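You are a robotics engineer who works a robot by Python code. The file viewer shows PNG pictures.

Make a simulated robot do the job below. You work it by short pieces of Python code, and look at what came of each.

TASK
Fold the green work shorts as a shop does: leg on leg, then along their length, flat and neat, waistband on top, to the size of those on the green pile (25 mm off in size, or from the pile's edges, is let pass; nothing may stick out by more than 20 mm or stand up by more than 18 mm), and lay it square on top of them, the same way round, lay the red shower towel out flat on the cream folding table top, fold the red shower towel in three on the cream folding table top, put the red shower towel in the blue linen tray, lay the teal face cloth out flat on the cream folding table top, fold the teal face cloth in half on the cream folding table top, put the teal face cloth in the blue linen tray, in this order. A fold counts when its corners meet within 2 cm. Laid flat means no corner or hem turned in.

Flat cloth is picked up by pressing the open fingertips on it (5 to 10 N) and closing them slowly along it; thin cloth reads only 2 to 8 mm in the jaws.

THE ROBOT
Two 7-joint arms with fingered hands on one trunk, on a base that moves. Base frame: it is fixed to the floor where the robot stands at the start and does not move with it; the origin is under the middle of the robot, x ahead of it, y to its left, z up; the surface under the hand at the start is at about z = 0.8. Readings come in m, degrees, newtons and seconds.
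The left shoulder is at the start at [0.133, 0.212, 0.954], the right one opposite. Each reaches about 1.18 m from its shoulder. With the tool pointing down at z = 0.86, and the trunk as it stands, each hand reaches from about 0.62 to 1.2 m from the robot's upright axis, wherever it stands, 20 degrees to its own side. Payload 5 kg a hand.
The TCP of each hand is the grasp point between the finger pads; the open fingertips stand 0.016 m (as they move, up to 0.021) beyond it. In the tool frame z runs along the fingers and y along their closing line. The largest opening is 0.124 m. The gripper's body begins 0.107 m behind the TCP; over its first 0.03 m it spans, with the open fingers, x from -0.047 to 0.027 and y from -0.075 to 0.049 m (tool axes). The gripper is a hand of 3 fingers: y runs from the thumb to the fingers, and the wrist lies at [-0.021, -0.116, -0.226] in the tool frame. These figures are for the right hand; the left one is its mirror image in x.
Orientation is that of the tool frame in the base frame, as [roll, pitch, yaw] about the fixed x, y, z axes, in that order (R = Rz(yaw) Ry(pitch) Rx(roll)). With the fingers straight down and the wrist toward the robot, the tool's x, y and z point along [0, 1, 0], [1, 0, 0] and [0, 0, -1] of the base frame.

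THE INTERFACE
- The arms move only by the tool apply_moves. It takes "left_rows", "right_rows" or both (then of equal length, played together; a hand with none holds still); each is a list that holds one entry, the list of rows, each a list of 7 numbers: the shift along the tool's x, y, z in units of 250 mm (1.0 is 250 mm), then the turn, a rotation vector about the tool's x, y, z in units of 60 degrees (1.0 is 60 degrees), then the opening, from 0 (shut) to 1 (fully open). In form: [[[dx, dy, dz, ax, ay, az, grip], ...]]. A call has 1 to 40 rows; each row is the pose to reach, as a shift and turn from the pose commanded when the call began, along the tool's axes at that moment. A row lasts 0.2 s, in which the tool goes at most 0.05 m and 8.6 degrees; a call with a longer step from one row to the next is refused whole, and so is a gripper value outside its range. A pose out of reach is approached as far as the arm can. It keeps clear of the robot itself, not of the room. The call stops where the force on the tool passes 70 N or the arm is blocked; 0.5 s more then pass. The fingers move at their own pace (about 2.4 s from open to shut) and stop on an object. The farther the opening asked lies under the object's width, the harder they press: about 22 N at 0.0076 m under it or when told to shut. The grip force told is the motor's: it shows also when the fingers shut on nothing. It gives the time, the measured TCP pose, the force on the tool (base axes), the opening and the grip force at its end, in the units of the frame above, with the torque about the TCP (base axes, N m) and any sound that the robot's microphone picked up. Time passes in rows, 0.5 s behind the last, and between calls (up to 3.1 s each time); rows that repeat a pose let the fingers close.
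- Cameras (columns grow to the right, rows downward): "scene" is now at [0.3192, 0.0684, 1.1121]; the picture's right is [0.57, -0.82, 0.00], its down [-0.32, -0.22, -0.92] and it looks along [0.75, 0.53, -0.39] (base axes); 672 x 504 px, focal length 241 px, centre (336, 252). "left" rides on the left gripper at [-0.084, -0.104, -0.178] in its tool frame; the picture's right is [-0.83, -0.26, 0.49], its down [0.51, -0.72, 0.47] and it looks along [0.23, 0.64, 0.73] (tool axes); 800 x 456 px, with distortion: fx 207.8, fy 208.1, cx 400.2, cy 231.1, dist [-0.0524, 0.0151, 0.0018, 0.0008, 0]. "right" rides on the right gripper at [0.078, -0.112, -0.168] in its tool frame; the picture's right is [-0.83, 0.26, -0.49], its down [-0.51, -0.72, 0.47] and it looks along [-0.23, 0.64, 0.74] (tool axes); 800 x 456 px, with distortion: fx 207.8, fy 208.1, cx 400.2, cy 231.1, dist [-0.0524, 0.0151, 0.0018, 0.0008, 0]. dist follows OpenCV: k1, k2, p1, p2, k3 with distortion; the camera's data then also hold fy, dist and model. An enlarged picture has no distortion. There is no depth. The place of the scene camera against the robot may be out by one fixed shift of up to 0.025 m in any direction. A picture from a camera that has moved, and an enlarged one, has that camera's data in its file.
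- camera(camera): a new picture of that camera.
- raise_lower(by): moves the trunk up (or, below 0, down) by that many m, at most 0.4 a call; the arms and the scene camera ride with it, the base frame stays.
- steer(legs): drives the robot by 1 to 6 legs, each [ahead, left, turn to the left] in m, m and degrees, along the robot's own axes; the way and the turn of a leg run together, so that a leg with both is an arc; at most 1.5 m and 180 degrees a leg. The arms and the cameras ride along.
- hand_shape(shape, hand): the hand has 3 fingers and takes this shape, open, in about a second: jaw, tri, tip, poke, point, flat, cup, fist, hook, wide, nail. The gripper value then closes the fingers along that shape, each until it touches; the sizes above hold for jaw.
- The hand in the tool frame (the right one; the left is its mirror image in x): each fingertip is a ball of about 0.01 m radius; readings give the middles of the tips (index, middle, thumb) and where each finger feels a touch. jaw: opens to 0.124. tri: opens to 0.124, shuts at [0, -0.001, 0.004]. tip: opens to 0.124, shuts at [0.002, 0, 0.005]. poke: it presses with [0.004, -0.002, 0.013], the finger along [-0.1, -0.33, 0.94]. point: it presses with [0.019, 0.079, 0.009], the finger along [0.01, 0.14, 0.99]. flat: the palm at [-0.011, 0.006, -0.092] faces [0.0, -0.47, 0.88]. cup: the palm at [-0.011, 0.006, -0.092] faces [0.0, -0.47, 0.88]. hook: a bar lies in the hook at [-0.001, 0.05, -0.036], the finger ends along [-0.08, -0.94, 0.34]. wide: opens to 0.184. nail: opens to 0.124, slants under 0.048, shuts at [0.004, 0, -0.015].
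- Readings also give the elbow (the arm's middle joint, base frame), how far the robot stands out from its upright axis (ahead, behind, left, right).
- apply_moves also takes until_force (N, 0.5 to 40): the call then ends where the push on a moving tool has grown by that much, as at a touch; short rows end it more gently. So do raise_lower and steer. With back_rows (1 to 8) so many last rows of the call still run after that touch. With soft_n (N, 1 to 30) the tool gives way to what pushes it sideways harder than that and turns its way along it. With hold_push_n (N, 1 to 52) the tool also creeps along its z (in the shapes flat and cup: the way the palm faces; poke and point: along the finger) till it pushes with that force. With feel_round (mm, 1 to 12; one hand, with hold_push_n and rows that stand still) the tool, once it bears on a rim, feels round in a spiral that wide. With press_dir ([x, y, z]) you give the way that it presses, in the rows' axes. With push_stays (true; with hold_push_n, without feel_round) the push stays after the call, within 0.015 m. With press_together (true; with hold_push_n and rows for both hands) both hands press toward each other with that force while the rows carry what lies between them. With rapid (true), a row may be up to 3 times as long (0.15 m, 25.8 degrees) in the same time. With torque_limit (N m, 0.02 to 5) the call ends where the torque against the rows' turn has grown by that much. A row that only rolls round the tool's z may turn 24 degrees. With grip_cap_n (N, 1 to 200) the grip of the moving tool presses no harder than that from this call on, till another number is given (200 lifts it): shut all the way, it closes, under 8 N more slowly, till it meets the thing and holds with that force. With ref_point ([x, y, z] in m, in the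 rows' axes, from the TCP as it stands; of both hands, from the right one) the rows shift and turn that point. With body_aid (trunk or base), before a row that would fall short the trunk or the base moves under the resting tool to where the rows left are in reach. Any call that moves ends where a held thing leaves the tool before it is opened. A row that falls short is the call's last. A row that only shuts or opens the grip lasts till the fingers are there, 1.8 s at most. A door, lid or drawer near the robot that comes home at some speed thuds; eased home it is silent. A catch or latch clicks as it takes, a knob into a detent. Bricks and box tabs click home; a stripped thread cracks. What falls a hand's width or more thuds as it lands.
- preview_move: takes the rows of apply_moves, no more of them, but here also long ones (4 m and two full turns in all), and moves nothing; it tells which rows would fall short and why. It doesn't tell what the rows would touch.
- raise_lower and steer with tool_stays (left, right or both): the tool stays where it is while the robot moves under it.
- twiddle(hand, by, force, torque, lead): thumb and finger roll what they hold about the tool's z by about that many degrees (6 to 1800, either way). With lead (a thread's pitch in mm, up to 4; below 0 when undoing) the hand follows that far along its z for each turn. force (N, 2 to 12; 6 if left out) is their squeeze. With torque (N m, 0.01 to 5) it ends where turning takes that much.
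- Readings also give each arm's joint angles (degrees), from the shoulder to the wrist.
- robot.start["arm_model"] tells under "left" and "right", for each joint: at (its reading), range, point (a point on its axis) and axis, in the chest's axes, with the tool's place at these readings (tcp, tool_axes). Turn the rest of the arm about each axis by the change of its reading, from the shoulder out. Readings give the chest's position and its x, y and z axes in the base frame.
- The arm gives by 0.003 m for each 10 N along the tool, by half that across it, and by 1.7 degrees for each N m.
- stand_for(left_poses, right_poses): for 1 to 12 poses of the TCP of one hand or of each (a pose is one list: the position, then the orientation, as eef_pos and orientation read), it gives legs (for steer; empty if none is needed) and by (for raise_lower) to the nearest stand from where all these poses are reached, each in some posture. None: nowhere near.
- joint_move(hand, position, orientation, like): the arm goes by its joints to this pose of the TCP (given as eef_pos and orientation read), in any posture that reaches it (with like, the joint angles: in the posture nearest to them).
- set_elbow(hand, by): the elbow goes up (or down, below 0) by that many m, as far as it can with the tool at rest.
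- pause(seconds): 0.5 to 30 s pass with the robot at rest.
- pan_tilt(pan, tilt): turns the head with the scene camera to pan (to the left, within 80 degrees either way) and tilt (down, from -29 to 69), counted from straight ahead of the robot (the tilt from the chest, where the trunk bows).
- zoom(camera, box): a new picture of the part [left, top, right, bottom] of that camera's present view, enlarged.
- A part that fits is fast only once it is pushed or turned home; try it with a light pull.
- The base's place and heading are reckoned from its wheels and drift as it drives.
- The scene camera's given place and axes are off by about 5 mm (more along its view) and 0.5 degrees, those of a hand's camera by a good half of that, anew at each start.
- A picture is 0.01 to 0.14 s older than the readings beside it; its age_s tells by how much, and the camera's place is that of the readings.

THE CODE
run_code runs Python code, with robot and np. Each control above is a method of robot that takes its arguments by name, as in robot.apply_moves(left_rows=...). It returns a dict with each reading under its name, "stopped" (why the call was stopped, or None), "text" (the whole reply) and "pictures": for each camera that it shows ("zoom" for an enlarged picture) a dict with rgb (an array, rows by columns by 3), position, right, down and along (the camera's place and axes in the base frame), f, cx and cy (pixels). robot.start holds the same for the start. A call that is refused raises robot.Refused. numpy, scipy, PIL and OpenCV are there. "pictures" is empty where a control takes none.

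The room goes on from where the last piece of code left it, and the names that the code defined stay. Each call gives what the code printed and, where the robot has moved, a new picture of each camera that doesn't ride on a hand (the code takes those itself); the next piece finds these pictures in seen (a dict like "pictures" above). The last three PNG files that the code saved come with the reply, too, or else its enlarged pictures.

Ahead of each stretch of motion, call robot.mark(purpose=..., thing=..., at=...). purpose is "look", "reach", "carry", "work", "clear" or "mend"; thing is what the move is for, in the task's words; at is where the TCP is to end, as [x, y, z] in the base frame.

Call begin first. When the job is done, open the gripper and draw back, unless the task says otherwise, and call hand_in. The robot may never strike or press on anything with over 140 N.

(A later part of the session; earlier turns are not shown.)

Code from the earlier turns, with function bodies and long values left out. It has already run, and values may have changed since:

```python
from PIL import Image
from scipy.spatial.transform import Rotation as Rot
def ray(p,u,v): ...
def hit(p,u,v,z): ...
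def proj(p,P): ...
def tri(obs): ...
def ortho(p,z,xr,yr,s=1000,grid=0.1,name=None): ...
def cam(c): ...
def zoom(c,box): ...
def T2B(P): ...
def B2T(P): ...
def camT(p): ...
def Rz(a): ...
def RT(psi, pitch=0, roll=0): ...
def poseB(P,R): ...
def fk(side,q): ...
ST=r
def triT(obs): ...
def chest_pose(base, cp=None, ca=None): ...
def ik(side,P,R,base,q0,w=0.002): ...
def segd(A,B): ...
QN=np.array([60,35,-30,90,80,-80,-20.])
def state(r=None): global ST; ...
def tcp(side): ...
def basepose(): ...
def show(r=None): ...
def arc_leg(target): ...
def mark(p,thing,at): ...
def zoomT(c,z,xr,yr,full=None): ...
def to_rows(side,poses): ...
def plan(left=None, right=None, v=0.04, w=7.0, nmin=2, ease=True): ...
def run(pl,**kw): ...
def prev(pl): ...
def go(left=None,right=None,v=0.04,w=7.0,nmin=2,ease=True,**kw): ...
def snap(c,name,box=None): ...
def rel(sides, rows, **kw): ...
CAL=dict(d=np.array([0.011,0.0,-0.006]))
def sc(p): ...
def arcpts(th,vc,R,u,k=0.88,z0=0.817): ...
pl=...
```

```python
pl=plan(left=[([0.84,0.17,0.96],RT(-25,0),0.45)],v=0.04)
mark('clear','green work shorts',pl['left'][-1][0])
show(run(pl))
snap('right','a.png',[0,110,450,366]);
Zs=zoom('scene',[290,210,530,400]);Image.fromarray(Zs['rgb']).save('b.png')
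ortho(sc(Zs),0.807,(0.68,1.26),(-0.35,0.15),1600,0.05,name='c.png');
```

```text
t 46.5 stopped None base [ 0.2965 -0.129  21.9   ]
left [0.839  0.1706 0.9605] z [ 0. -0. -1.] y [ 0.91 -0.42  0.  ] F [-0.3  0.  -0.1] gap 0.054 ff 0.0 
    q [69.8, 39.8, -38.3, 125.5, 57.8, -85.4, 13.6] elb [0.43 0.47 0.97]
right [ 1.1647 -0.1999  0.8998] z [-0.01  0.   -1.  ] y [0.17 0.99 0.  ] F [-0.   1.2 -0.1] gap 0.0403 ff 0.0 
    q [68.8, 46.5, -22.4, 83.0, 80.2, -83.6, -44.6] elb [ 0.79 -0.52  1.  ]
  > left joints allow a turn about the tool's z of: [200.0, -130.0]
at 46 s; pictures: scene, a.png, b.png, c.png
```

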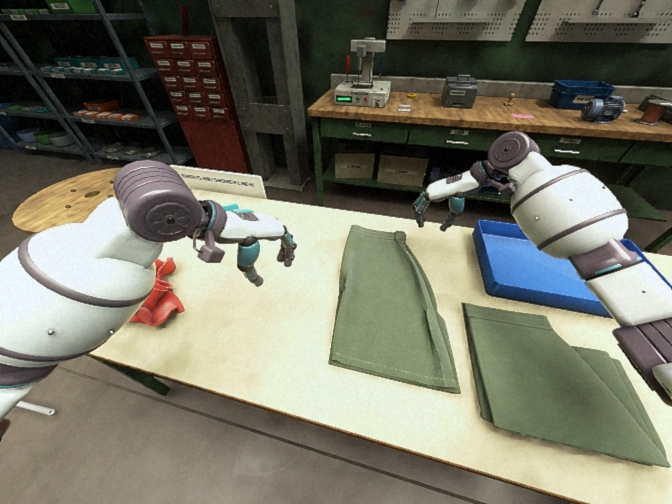

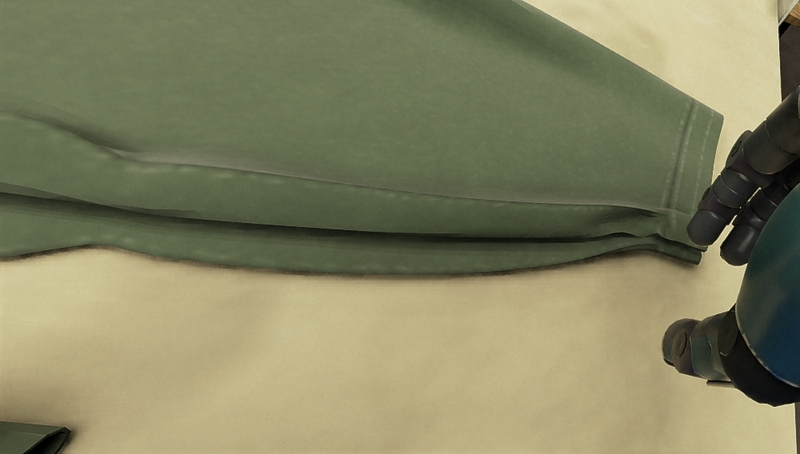

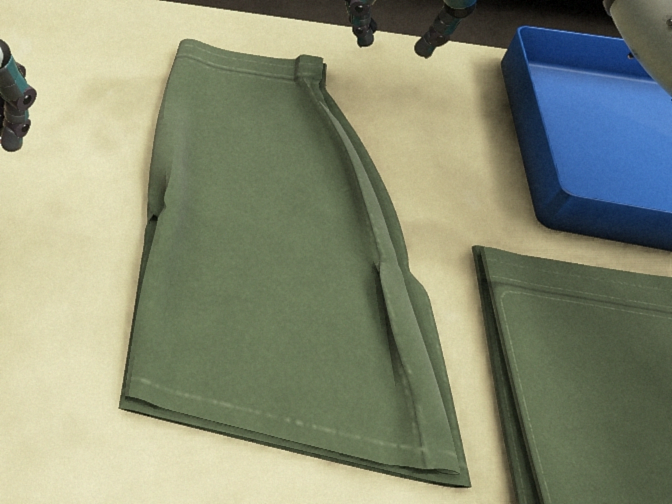

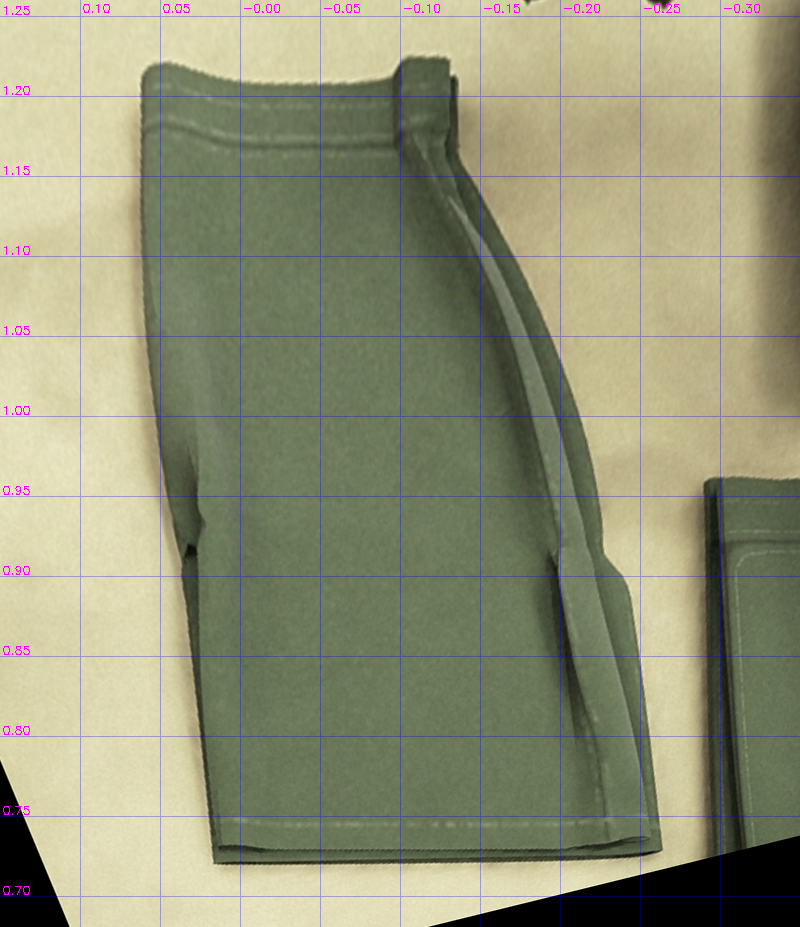

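```python
ZR=zoomT('right',0.815,(0.8,1.22),(-0.27,-0.05));ZL=zoomT('left',0.815,(0.75,1.22),(-0.27,0.07));ZS=sc(zoom('scene',[350,215,480,400]))
Image.fromarray(ZR['rgb']).save('a.png');Image.fromarray(ZL['rgb']).save('b.png');Image.fromarray(ZS['rgb']).save('c.png')
```

```text
at 46 s; pictures: a.png, b.png, c.png
```

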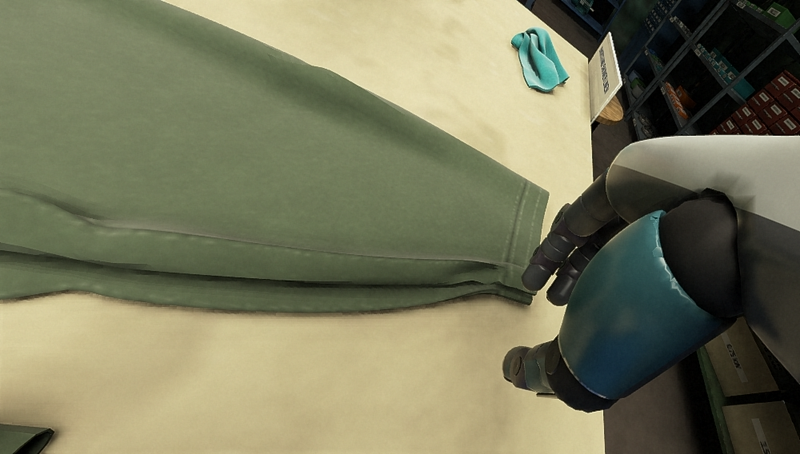

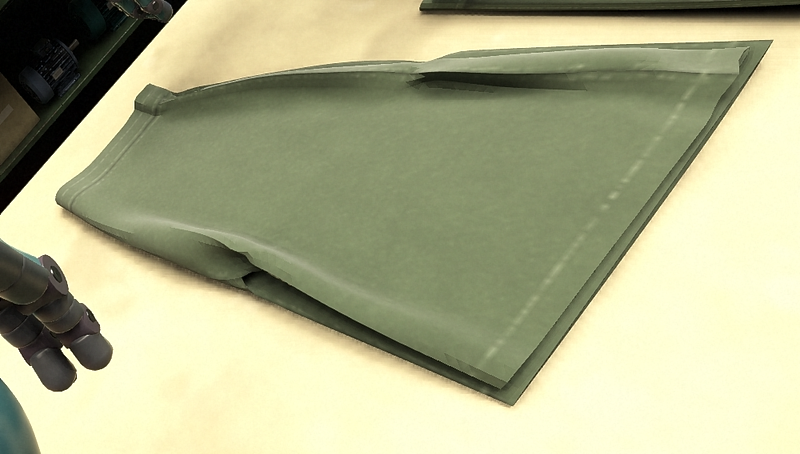

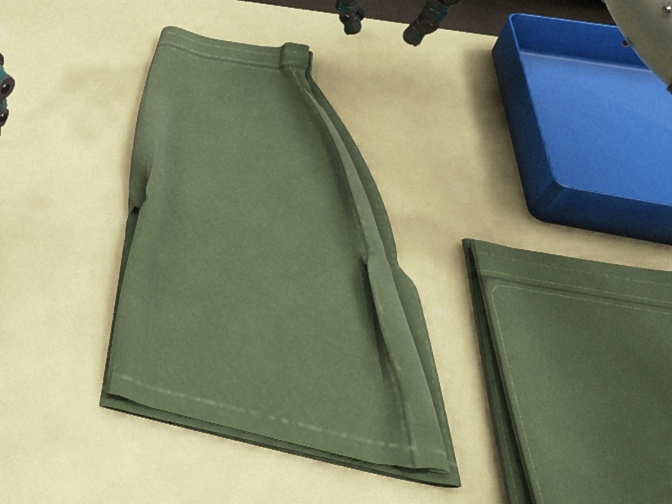

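```python
print('notch',tri([(ZS,365,259),(ZL,420,74),(ZR,92,222)]),tri([(ZL,420,74),(ZR,92,222)]))
print('bottom notch',tri([(ZS,398,262),(ZR,75,292)]))
print('bottom hem outer',tri([(ZS,461,486),(ZL,773,40)]))
print('bottom hem inner',tri([(ZS,100,406),(ZL,513,406)]))
print('top hem inner',tri([(ZS,109,393),(ZL,502,388)]))
print('crotch bump',tri([(ZS,148,188),(ZL,243,252),(ZR,322,68)]))
print('waist fold',tri([(ZS,166,27),(ZL,58,193),(ZR,548,194)]))
print('waist loop',tri([(ZS,286,43),(ZL,137,96)]))
print('pile FL',tri([(ZS,466,240),(ZR,52,430),(ZL,421,8)]))
```

```text
notch (array([ 0.9099, -0.1958,  0.8157]), [0.0026, 0.0027, 0.0006]) (array([ 0.9117, -0.1967,  0.8174]), [0.0006, 0.0006])
bottom notch (array([ 0.9221, -0.2308,  0.7996]), [0.001, 0.001])
bottom hem outer (array([ 0.7352, -0.2682,  0.7996]), [0.0036, 0.0036])
bottom hem inner (array([0.7299, 0.0157, 0.7894]), [0.004, 0.004])
top hem inner (array([0.7391, 0.0107, 0.796 ]), [0.0033, 0.0033])
crotch bump (array([0.923 , 0.0188, 0.8361]), [0.0018, 0.0002, 0.0018])
waist fold (array([1.208 , 0.0522, 0.8152]), [0.0038, 0.0045, 0.0038])
waist loop (array([ 1.1906, -0.0987,  0.8338]), [0.0017, 0.0017])
pile FL (array([ 0.9648, -0.2932,  0.8022]), [0.0035, 0.0017, 0.0044])
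at 46 s; pictures: none, as the robot has not moved
```

```python
pl=plan(right=[([1.02,-0.15,0.885],RT(40,0),0.7),([0.935,-0.135,0.836],RT(15,-0.7),0.8)],v=0.035)
mark('mend','green work shorts',[0.935,-0.135,0.824])
run(pl)
show(rel(['right'],[([0,0,-0.003*(i+1)],0.8) for i in range(7)],until_force=1.5))
print(ST['right_fingertips'])
snap('right','a.png');
```

```text
t 51.2 stopped stopped in row 7 (right hand): the force on the tool changed by as much as was asked; the commanded pose now lies on the row's line, as far along as the tool got base [ 0.2965 -0.129  21.9   ]
left [0.8393 0.1706 0.9607] z [ 0.  0. -1.] y [ 0.91 -0.42  0.  ] F [-0.3  0.1  0. ] gap 0.0541 ff 0.0 
    q [69.9, 39.7, -38.3, 125.5, 57.8, -85.5, 13.6] elb [0.43 0.47 0.97]
right [ 0.9349 -0.134   0.8188] z [-0.01  0.   -1.  ] y [ 0.97  0.26 -0.01] F [-0.2 -0.   0.9] gap 0.1012 ff 0.0 
    q [39.4, 44.7, -23.6, 130.8, 22.0, -89.2, 48.2] elb [ 0.66 -0.56  0.9 ]
  > right joints allow a turn about the tool's z of: [30.0, -240.0]
  > stopped in row 7 (right hand): the force on the tool changed by as much as was asked; the commanded pose now lies on the row's line, as far along as the tool got
[[0.0093, 0.0586, 0.0057], [-0.0161, 0.0587, 0.0054], [-0.0006, -0.0601, 0.0041]]
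at 51 s; pictures: scene, a.png
```

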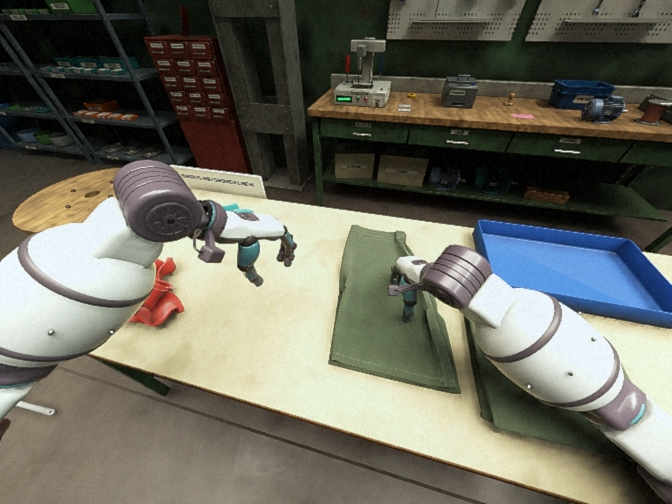

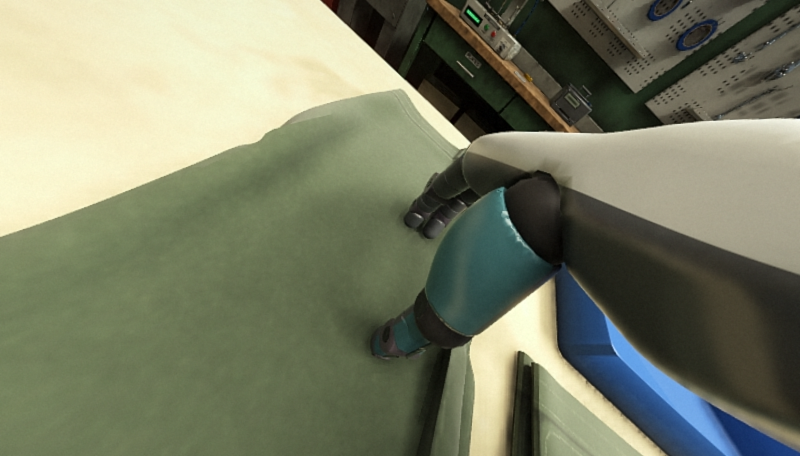

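```python
mark('mend','green work shorts',[0.935,-0.25,0.822])
show(robot.set_elbow(hand='right',by=0.07))
pl=plan(right=[([0.935,-0.142,0.8215],None,0.8),([0.933,-0.245,0.8210],None,0.8),([0.933,-0.255,0.85],None,0.8)],v=0.012)
show(run(pl))
snap('right','a.png');ZL=zoomT('left',0.815,(0.75,1.22),(-0.27,0.07));Image.fromarray(ZL['rgb']).save('b.png')
Zs=zoom('scene',[290,210,530,400]);Image.fromarray(Zs['rgb']).save('c.png')
```

```text
t 52.4 stopped None base [ 0.2965 -0.129  21.9   ]
left [0.8394 0.1705 0.9608] z [ 0.  0. -1.] y [ 0.91 -0.42  0.  ] F [-0.2  0.2 -0.1] gap 0.0541 ff 0.0 
    q [70.0, 39.7, -38.3, 125.6, 57.8, -85.5, 13.6] elb [0.43 0.47 0.97]
right [ 0.9351 -0.1341  0.8187] z [-0.01 -0.   -1.  ] y [ 0.97  0.26 -0.01] F [ 0.6 -0.   0.6] gap 0.0978 ff 1.3 
    q [47.1, 53.5, -34.9, 130.8, 25.6, -84.9, 58.1] elb [ 0.69 -0.6   0.96]
t 55.7 stopped None base [ 0.2965 -0.129  21.9   ]
left [0.8394 0.1707 0.9606] z [ 0.  0. -1.] y [ 0.91 -0.42  0.  ] F [-0.2  0.1 -0.1] gap 0.0541 ff 0.1 
    q [69.9, 39.7, -38.3, 125.5, 57.8, -85.5, 13.6] elb [0.43 0.47 0.97]
right [ 0.9327 -0.2554  0.8495] z [-0.01  0.   -1.  ] y [ 0.97  0.25 -0.01] F [-0.1 -0.1 -0.2] gap 0.0991 ff 0.0 
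    q [33.5, 76.7, -23.8, 135.0, 35.9, -68.0, 63.3] elb [ 0.65 -0.71  1.11]
  > right joints allow a turn about the tool's z of: [50.0, -230.0]
at 56 s; pictures: scene, a.png, b.png, c.png
```

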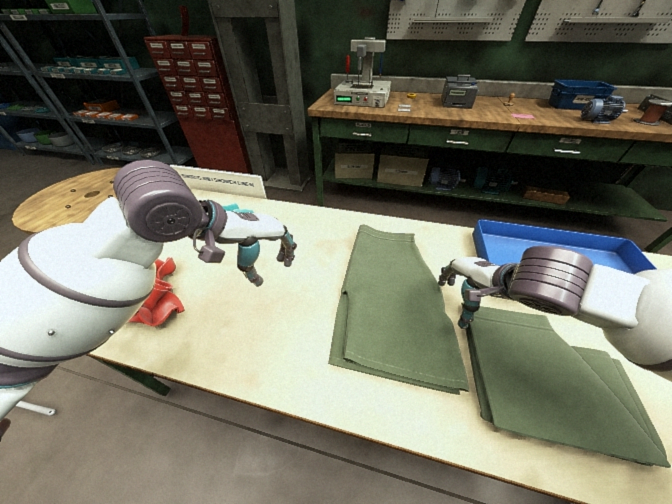

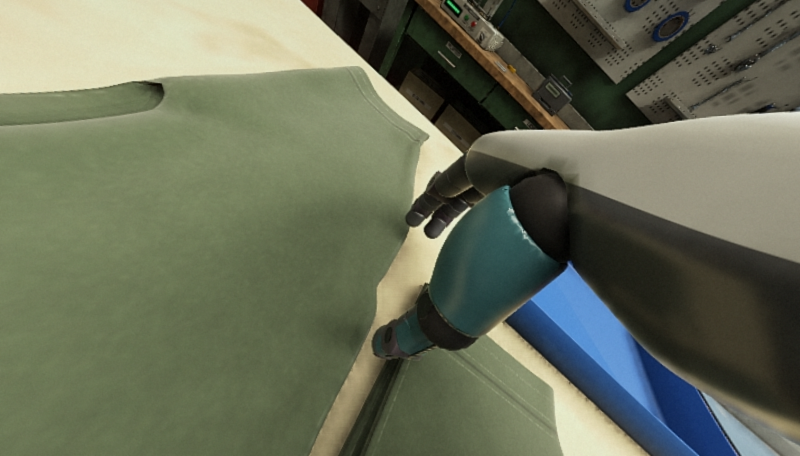

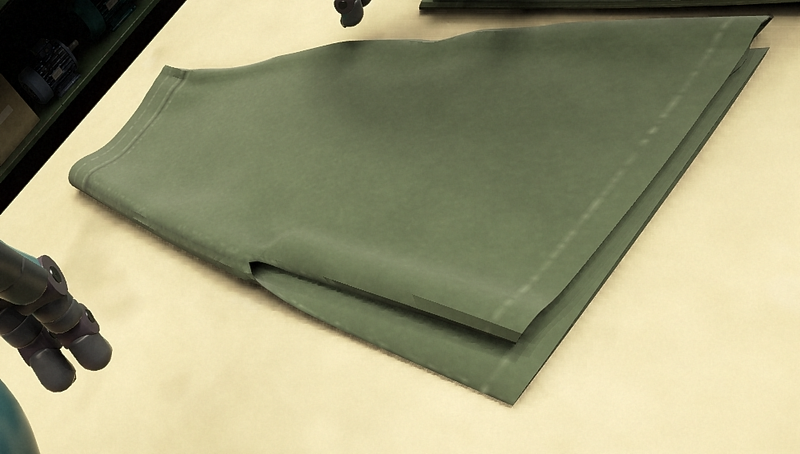

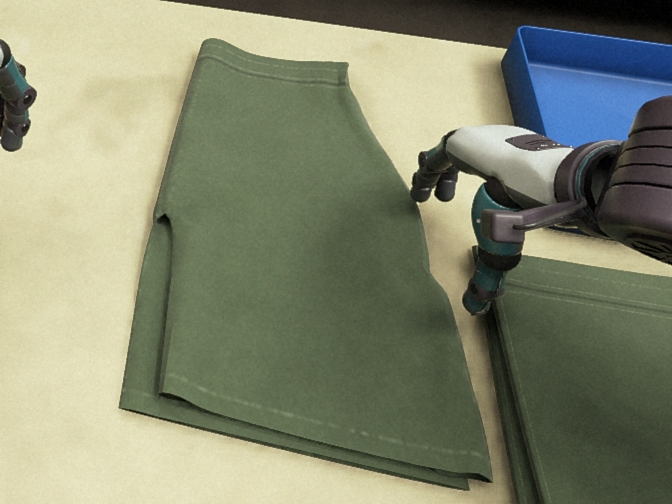

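```python
ortho(sc(Zs),0.805,(0.68,1.26),(-0.35,0.15),1600,0.05,name='a.png');
ortho(ZL,0.805,(0.68,1.26),(-0.35,0.15),1600,0.05,name='b.png');
ortho(camT(cam('right')),0.805,(0.68,1.26),(-0.35,0.15),1600,0.05,name='c.png');
```

```text
at 56 s; pictures: a.png, b.png, c.png
```

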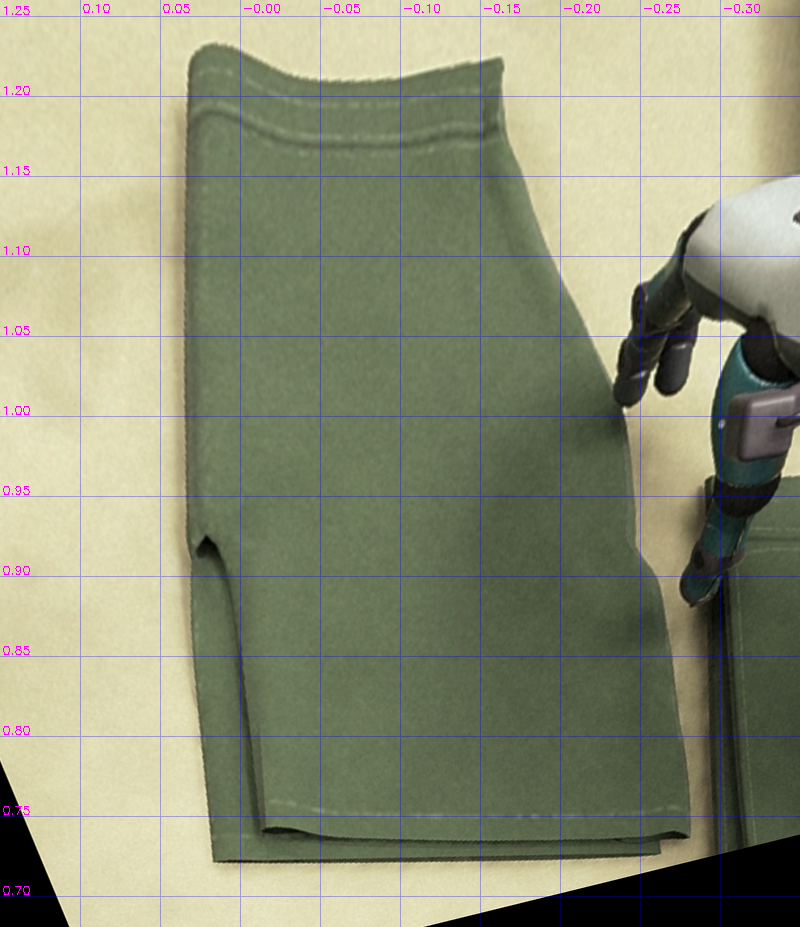

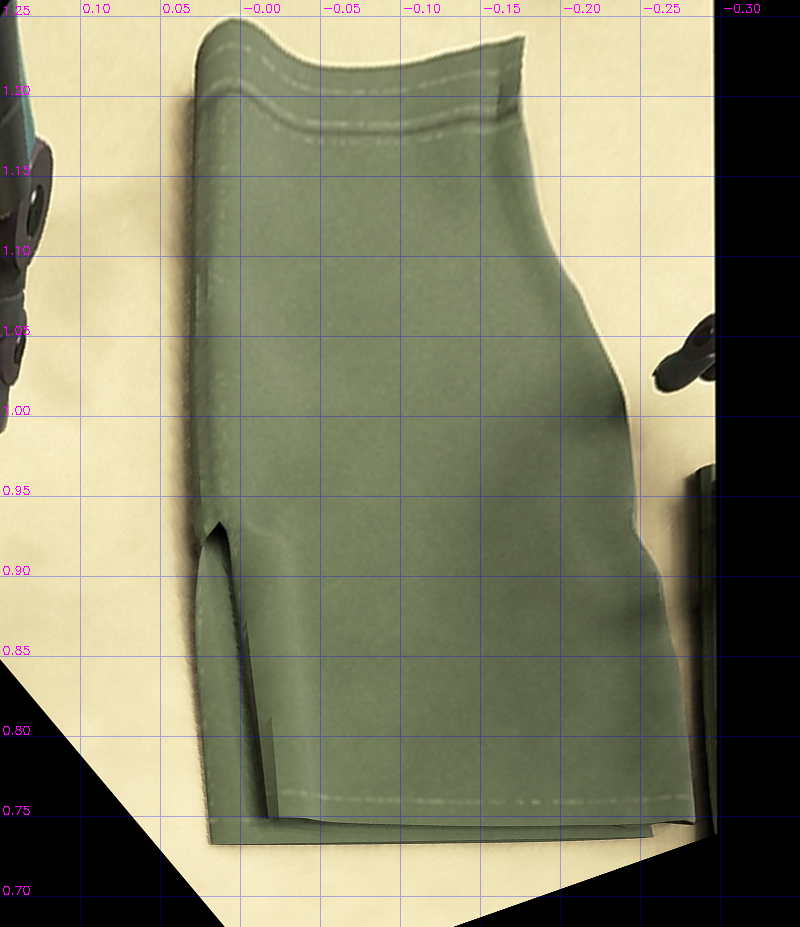

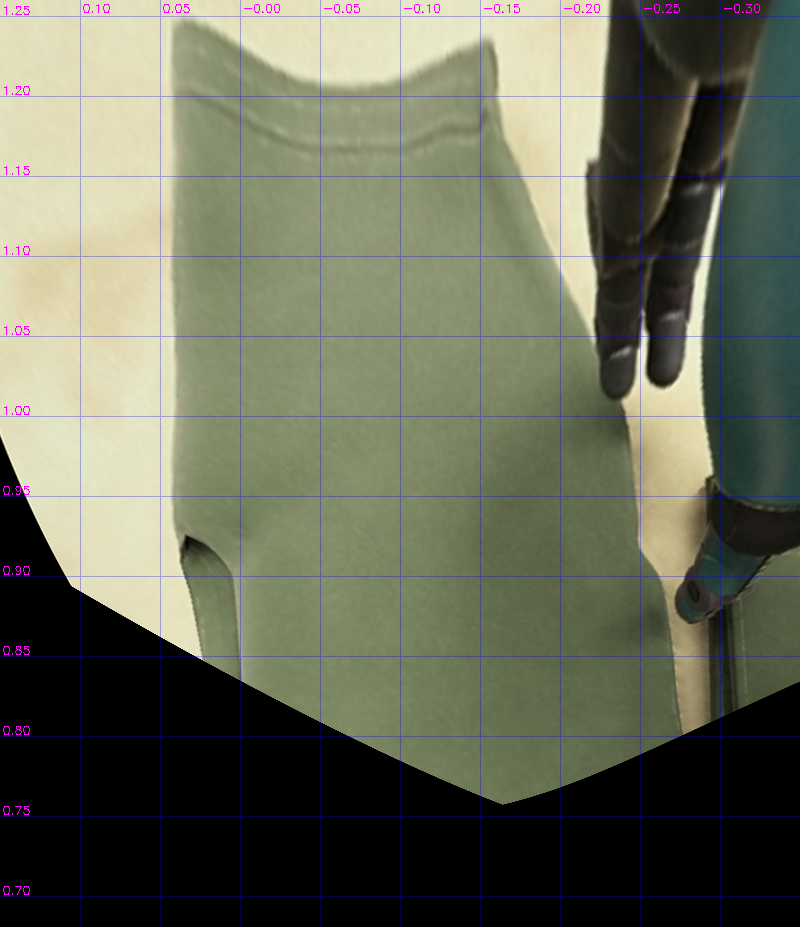

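```python
def RP(psi,pitch):  # yaw first, then pitch about the table's v axis
    return Rot.from_euler('y',-pitch,degrees=True).as_matrix()@RT(psi)
for base in [(0.05,-0.27,0),(0.12,-0.27,0),(0.0,-0.27,0),(0.1,-0.32,0)]:
    print(base)
    for (u,dv,z,pt) in [(0.93,0,0.82,0),(0.93,0,1.13,0),(0.985,-0.34,1.12,0),(0.8,-0.34,0.96,15),(0.70,-0.34,0.845,45)]:
        ql,e1,a1,P1=ik('left',[u,dv,z],RP(-15,pt),base,QN,0.01);qr,e2,a2,P2=ik('right',[u,dv-0.205,z],RP(15,pt),base,QN,0.01)
        print('  ',ql.round(),round(e1,3),round(a1),qr.round(),round(e2,3),round(a2),P1[3].round(2),P2[3].round(2))
```

```text
(0.05, -0.27, 0)
   [ 68.  33. -30.  84.  41. -70.   7.] 0.0 0 [ 75.   8. -43.  78.  21. -76.  26.] 0.0 0 [0.42 0.19 0.94] [ 0.49 -0.53  0.93]
   [ 93.  35. -31.  87.  51. -93.  12.] 0.0 0 [ 99.   8. -42.  81.  36. -96.  30.] 0.0 0 [0.5  0.2  1.09] [ 0.58 -0.53  1.1 ]
   [102.   6. -44.  69.  36. -90.  26.] 0.0 0 [ 96.  32. -33.  76.  50. -88.   7.] 0.0 0 [ 0.59 -0.03  1.13] [ 0.52 -0.72  1.11]
   [ 67.  11. -41. 113.   7. -91.  31.] 0.0 0 [ 53.  38. -12. 118.  35. -78.  13.] 0.0 0 [0.45 0.01 0.88] [ 0.32 -0.77  0.9 ]
   [ 17. -13. -24. 122. -27. -35.  -3.] 0.0 0 [ 15.   8.  12. 128.  34. -38. -31.] 0.0 0 [ 0.07 -0.18  0.77] [ 0.06 -0.55  0.76]
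(0.12, -0.27, 0)
   [ 60.  36. -25.  97.  40. -74.  11.] 0.0 0 [ 69.  10. -42.  91.  18. -82.  29.] 0.0 0 [0.43 0.21 0.92] [ 0.53 -0.54  0.89]
   [ 87.  39. -27.  99.  53. -98.  17.] 0.0 0 [  95.   10.  -41.   94.   35. -104.   34.] 0.0 0 [0.54 0.23 1.07] [ 0.64 -0.54  1.07]
   [ 97.   8. -42.  84.  35. -98.  31.] 0.0 0 [ 90.  36. -30.  90.  52. -93.  12.] 0.0 0 [ 0.65 -0.01  1.09] [ 0.56 -0.75  1.08]
   [ 67.  15. -47. 122.   7. -96.  38.] 0.0 0 [ 44.  38.  -5. 128.  35. -82.  13.] 0.0 0 [0.51 0.04 0.88] [ 0.34 -0.77  0.88]
   [ 14.  -0. -35. 128. -41. -41.  18.] 0.0 0 [  6.   5.  15. 135.  39. -37. -36.] 0.0 0 [ 0.11 -0.08  0.76] [ 0.05 -0.53  0.78]
(0.0, -0.27, 0)
   [ 74.  30. -32.  74.  42. -67.   4.] 0.0 0 [ 80.   6. -44.  68.  24. -71.  24.] 0.0 0 [0.4  0.16 0.96] [ 0.47 -0.51  0.96]
   [ 97.  32. -33.  76.  50. -89.   8.] 0.0 0 [102.   7. -44.  71.  37. -91.  26.] 0.0 0 [0.48 0.18 1.11] [ 0.54 -0.51  1.13]
   [106.   3. -46.  56.  38. -83.  22.] 0.0 0 [101.  28. -36.  63.  50. -84.   2.] 0.0 0 [ 0.55 -0.06  1.16] [ 0.5  -0.69  1.14]
   [ 70.  10. -40. 105.   9. -87.  29.] 0.0 0 [ 58.  37. -16. 111.  36. -75.  11.] 0.0 0 [0.42 0.   0.9 ] [ 0.3  -0.76  0.92]
   [ 26.  -6. -26. 116. -30. -39.  10.] 0.0 0 [ 21.   9.  10. 122.  32. -38. -29.] 0.0 0 [ 0.09 -0.12  0.76] [ 0.06 -0.56  0.76]
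(0.1, -0.32, 0)
   [ 62.  39. -25.  91.  44. -71.   6.] 0.0 0 [ 73.   7. -47.  84.  18. -80.  33.] 0.0 0 [0.41 0.18 0.93] [ 0.53 -0.56  0.92]
   [ 88.  41. -27.  94.  55. -95.  12.] 0.0 0 [  97.    5.  -43.   87.   33. -101.   35.] 0.0 0 [0.51 0.2  1.08] [ 0.63 -0.55  1.09]
   [ 97.  12. -41.  83.  37. -96.  27.] 0.0 0 [ 93.  31. -32.  87.  49. -93.  14.] 0.0 0 [ 0.63 -0.03  1.09] [ 0.57 -0.77  1.08]
   [ 62.  16. -38. 123.   9. -94.  30.] 0.0 0 [ 50.  35. -13. 127.  30. -83.  17.] 0.0 0 [0.46 0.   0.87] [ 0.36 -0.8   0.88]
   [  9. -11. -20. 130. -18. -33. -11.] 0.0 0 [  9.   1.   9. 134.  29. -38. -33.] 0.0 0 [ 0.05 -0.22  0.78] [ 0.06 -0.55  0.77]
at 56 s; pictures: none, as the robot has not moved
```

```python
leg=arc_leg((0.06,-0.27,0));print(leg)
mark('reach','green work shorts',tcp('right')[0])
show(robot.steer(legs=[leg],tool_stays='both'))
show(robot.pan_tilt(pan=0,tilt=42))
S=sc(cam('scene'))
ortho(S,0.805,(0.58,1.35),(-0.75,0.2),1200,0.05,name='a.png');
```

```text
[-0.26052732701704023, -0.09413191822536032, -21.9]
t 61.9 stopped None base [ 0.052 -0.266  0.   ]
left [0.8393 0.1743 0.9603] z [-0. -0. -1.] y [ 0.91 -0.42  0.  ] F [-0.1  0.   0.1] gap 0.0541 ff 0.1 
    q [68.0, 55.8, -23.2, 93.3, 69.1, -74.9, -7.9] elb [0.34 0.33 1.04]
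right [ 0.9331 -0.2505  0.8494] z [-0.01 -0.01 -1.  ] y [ 0.97  0.26 -0.01] F [ 0.2  0.2 -0.1] gap 0.0991 ff 0.0 
    q [79.9, 16.5, -49.1, 82.7, 29.9, -76.4, 30.2] elb [ 0.51 -0.59  0.96]
t 63.0 stopped None base [ 0.0519 -0.2661  0.    ]
left [0.8392 0.174  0.9604] z [-0. -0. -1.] y [ 0.91 -0.42  0.  ] F [0. 0. 0.] gap 0.0541 ff 0.1 
    q [68.0, 55.8, -23.2, 93.3, 69.1, -74.9, -7.9] elb [0.34 0.33 1.04]
right [ 0.933  -0.2508  0.8495] z [-0.01 -0.01 -1.  ] y [ 0.97  0.26 -0.01] F [-0.1  0.1 -0.1] gap 0.0991 ff 0.0 
    q [79.9, 16.5, -49.1, 82.7, 29.9, -76.4, 30.2] elb [ 0.51 -0.59  0.96]
at 63 s; pictures: scene, a.png
```

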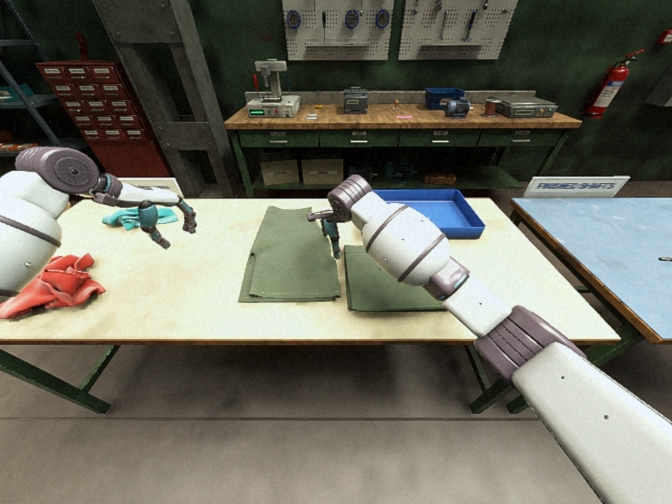

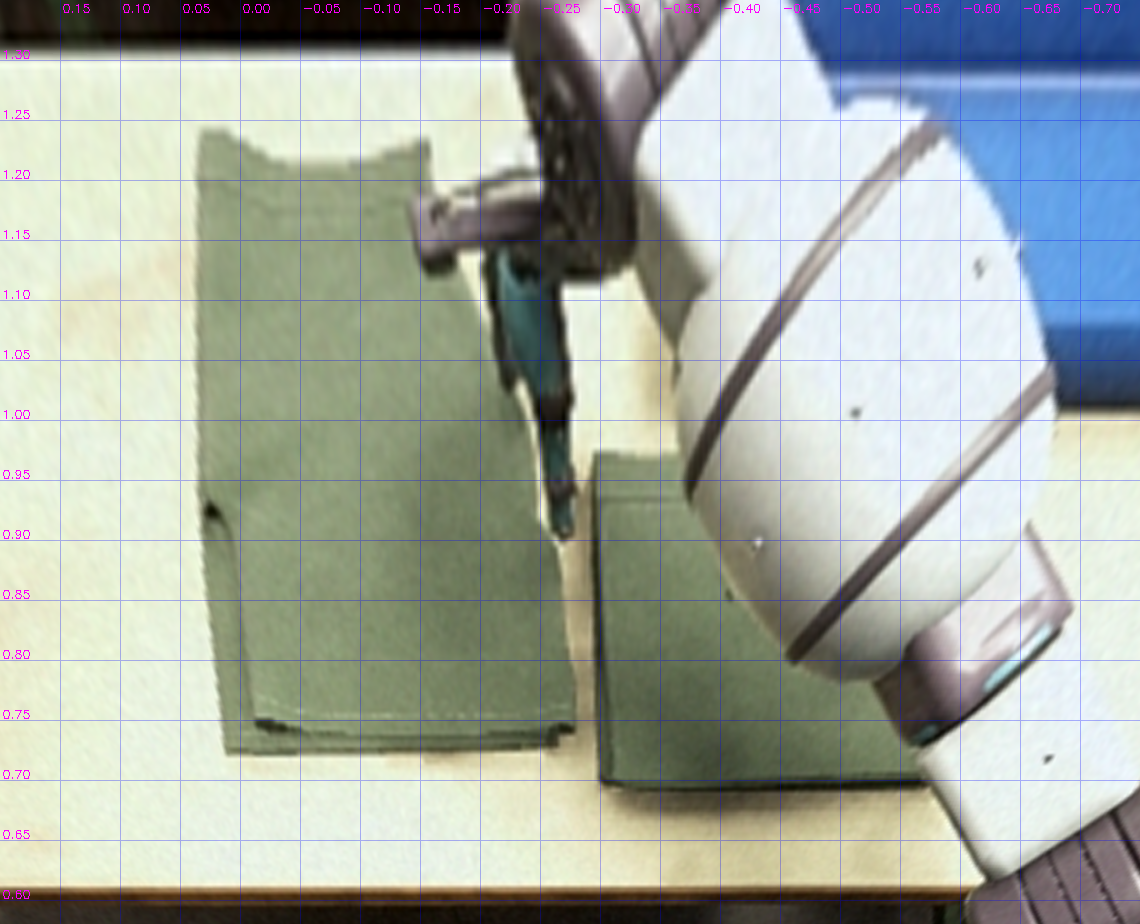

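```python
pl=plan(right=[([0.87,-0.19,0.85],RT(10,-0.3),0.8),([0.83,-0.15,0.829],RT(8,-0.5),0.8)],v=0.03)
mark('mend','green work shorts',[0.822,-0.13,0.82])
run(pl)
show(rel(['right'],[([0,0,-0.002*(i+1)],0.8) for i in range(8)],until_force=1.2))
show(rel(['right'],[([-0.008*k,0.018*k,0],0.8) for k in (0.15,0.4,0.65,0.9,1.0)]))
ZL=zoomT('left',0.815,(0.72,1.22),(-0.29,0.07));Image.fromarray(ZL['rgb']).save('a.png')
ZS=zoomT('scene',0.81,(0.7,1.25),(-0.3,0.07));ZS['position']=ZS['position']+Rz(basepose()[2])@CAL['d'];Image.fromarray(ZS['rgb']).save('b.png')
ortho(ZL,0.805,(0.68,1.26),(-0.35,0.15),1600,0.05,name='c.png');
```

```text
t 66.9 stopped stopped in row 8 (right hand): the force on the tool changed by as much as was asked; the commanded pose now lies on the row's line, as far along as the tool got base [ 0.0519 -0.2661 -0.1   ]
left [0.8391 0.1741 0.9605] z [ 0. -0. -1.] y [ 0.91 -0.42  0.  ] F [-0.2 -0.   0. ] gap 0.0541 ff 0.0 
    q [68.0, 55.8, -23.2, 93.3, 69.1, -74.9, -8.0] elb [0.34 0.33 1.04]
right [ 0.8299 -0.1499  0.8177] z [-0.01  0.   -1.  ] y [ 0.99  0.14 -0.01] F [-0.2 -0.   0.8] gap 0.0991 ff 0.1 
    q [73.6, 10.8, -54.6, 93.2, 16.7, -86.0, 47.8] elb [ 0.48 -0.54  0.91]
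  > right joints allow a turn about the tool's z of: [50.0, -210.0]
  > stopped in row 8 (right hand): the force on the tool changed by as much as was asked; the commanded pose now lies on the row's line, as far along as the tool got
t 68.3 stopped None base [ 0.0519 -0.2661  0.    ]
left [0.8391 0.1741 0.9605] z [ 0. -0. -1.] y [ 0.91 -0.42  0.  ] F [-0.2  0.2  0. ] gap 0.0541 ff 0.1 
    q [68.0, 55.8, -23.2, 93.3, 69.1, -74.9, -7.9] elb [0.34 0.33 1.04]
right [ 0.822  -0.1324  0.8178] z [-0.01  0.   -1.  ] y [ 0.99  0.14 -0.01] F [ 0.1 -0.7  0.5] gap 0.0992 ff 0.1 
    q [73.4, 9.3, -55.3, 93.1, 15.6, -86.9, 48.7] elb [ 0.48 -0.53  0.91]
  > right joints allow a turn about the tool's z of: [50.0, -210.0]
at 68 s; pictures: scene, a.png, b.png, c.png
```

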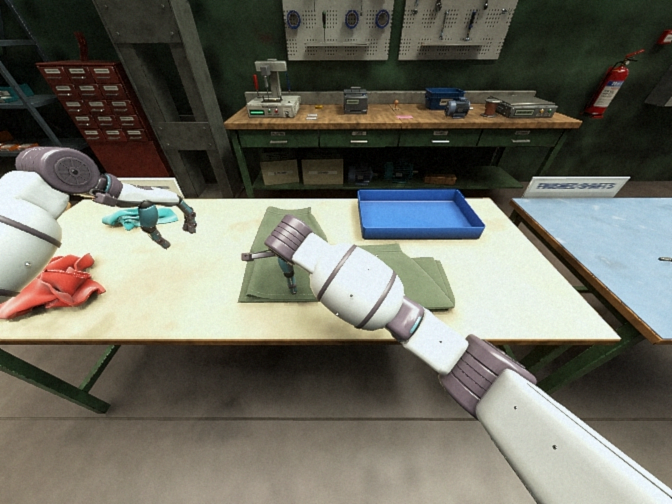

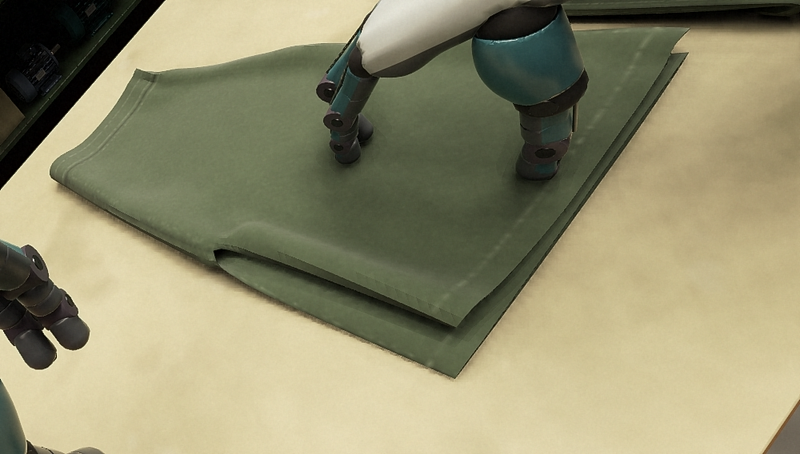

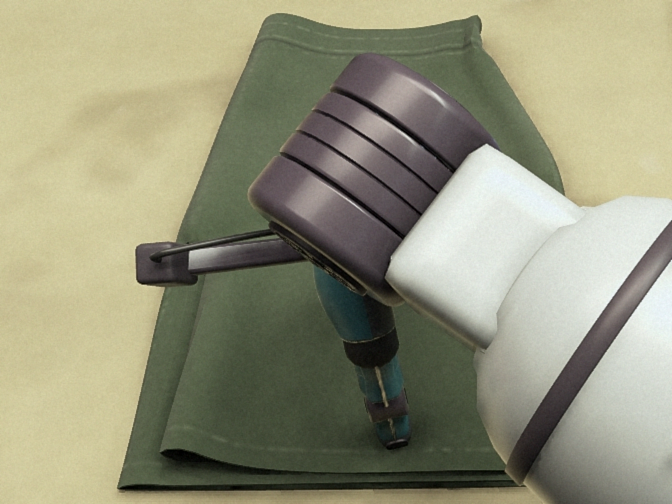

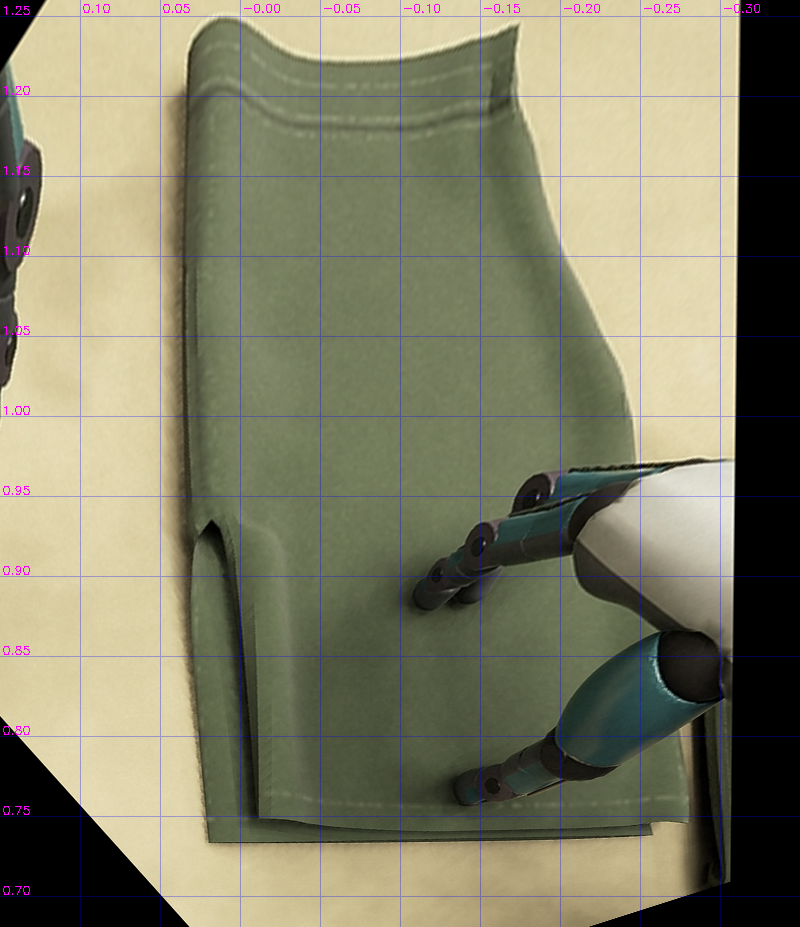

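```python
pl=plan(right=[([0.83,-0.14,0.85],RT(9),0.75),([0.90,-0.20,0.875],RT(15),0.55),([0.925,-0.215,0.875],RT(15),0.45)],
        left=[([0.84,0.10,0.91],RT(-50),0.4),([0.84,0.0,0.855],RT(-80),0.33),([0.84,-0.003,0.824],RT(-83),0.33)],v=0.03)
prev(pl)
mark('mend','green work shorts',[0.84,-0.003,0.824])
show(run(pl))
def szoom(z,xr,yr):
    q=zoomT('scene',z,xr,yr);q['position']=q['position']+Rz(basepose()[2])@CAL['d'];return q
def save(p,n): Image.fromarray(p['rgb']).save(n)
save(szoom(0.81,(0.7,0.98),(-0.2,0.1)),'a.png');snap('left','b.png');snap('right','c.png');
```

```text
rows 11 every row is in reach
left fingertips at the last pose, as now bent (base frame): [[0.801, 0.24, 0.819], [0.824, 0.252, 0.819], [0.777, 0.312, 0.821]]
right fingertips at the last pose, as now bent (base frame): [[0.987, 0.148, 0.869], [1.002, 0.127, 0.869], [0.894, 0.072, 0.872]]
t 70.9 stopped None base [ 0.0519 -0.2661  0.    ]
left [ 0.8405 -0.0026  0.8241] z [ 0. -0. -1.] y [ 0.12 -0.99  0.  ] F [-0.2  0.1  0. ] gap 0.0406 ff 0.0 
    q [72.7, 38.3, -34.4, 78.1, 84.4, -85.2, -62.6] elb [0.42 0.23 0.98]
right [ 0.9261 -0.2146  0.8743] z [-0.01 -0.01 -1.  ] y [ 0.97  0.26 -0.01] F [0.2 0.2 0.1] gap 0.0581 ff 2.1 
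    q [81.2, 13.3, -49.0, 83.2, 28.4, -79.5, 31.6] elb [ 0.52 -0.56  0.97]
  > left joints allow a turn about the tool's z of: [120.0, -140.0]
  > right joints allow a turn about the tool's z of: [80.0, -110.0]
at 71 s; pictures: scene, a.png, b.png, c.png
```

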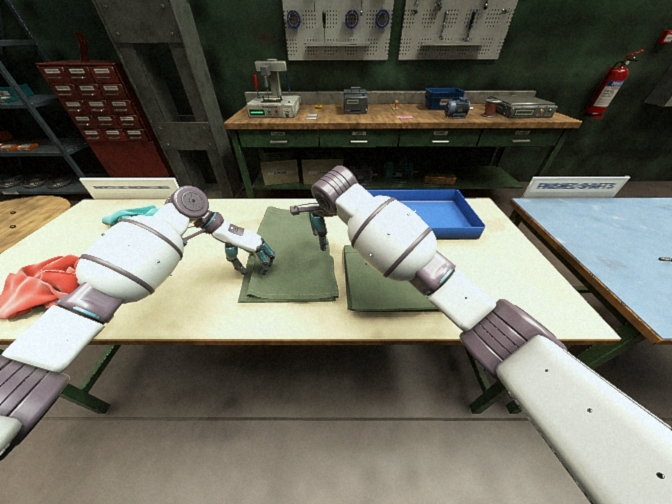

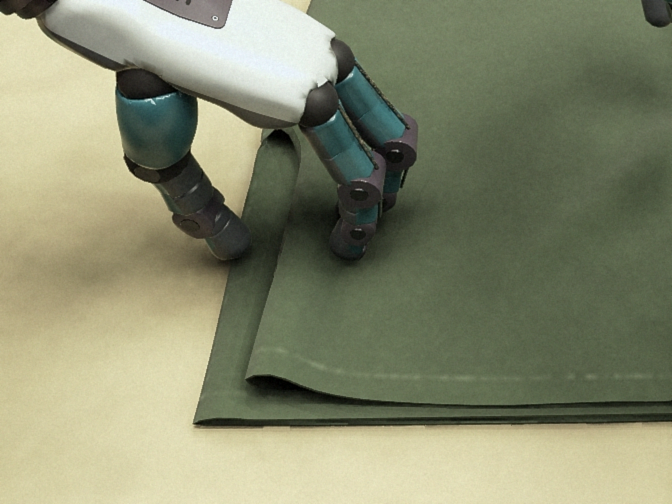

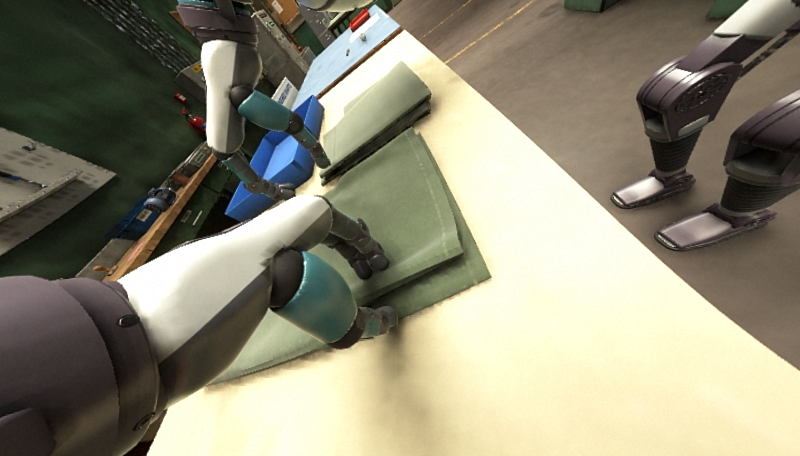

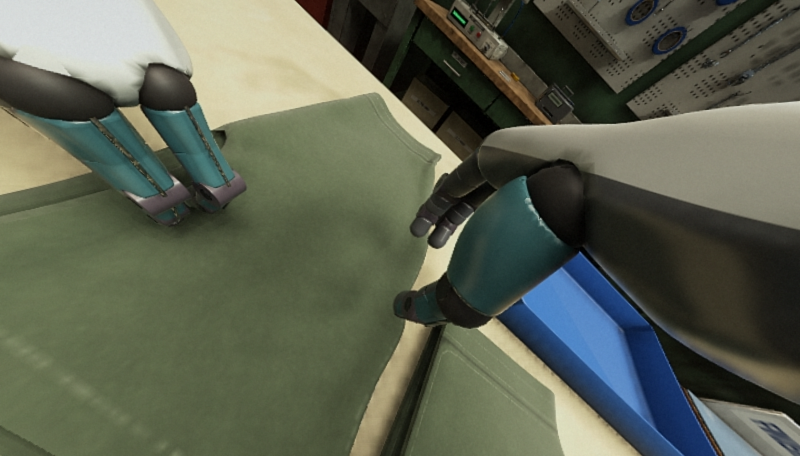

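```python
mark('mend','green work shorts',[0.84,-0.003,0.822])
show(rel(['left'],[([0,0,-0.0025],g) for g in (0.33,0.28,0.22,0.16,0.10,0.05,0,0)]))
save(szoom(0.81,(0.7,0.98),(-0.2,0.1)),'a.png');snap('left','b.png',[300,150,560,340]);
```

```text
t 73.3 stopped None base [ 0.0519 -0.2661  0.    ]
left [ 0.8401 -0.0026  0.8224] z [ 0. -0. -1.] y [ 0.12 -0.99  0.  ] F [-0.2 -0.  -0.2] gap 0.0083 ff 21.6 
    q [72.6, 38.3, -34.5, 78.0, 84.3, -85.1, -62.6] elb [0.42 0.22 0.98]
right [ 0.9258 -0.2143  0.8741] z [-0.01 -0.01 -1.  ] y [ 0.97  0.26 -0.01] F [ 0.1  0.2 -0.1] gap 0.0562 ff 0.0 
    q [81.1, 13.4, -49.1, 83.3, 28.2, -79.5, 31.7] elb [ 0.52 -0.56  0.97]
  > left_mean force: [-0.3, 0.0, -0.15]
  > right_mean force: [-0.03, 0.3, -0.02]
  > left joints allow a turn about the tool's z of: [120.0, -140.0]
at 74 s; pictures: scene, a.png, b.png
```

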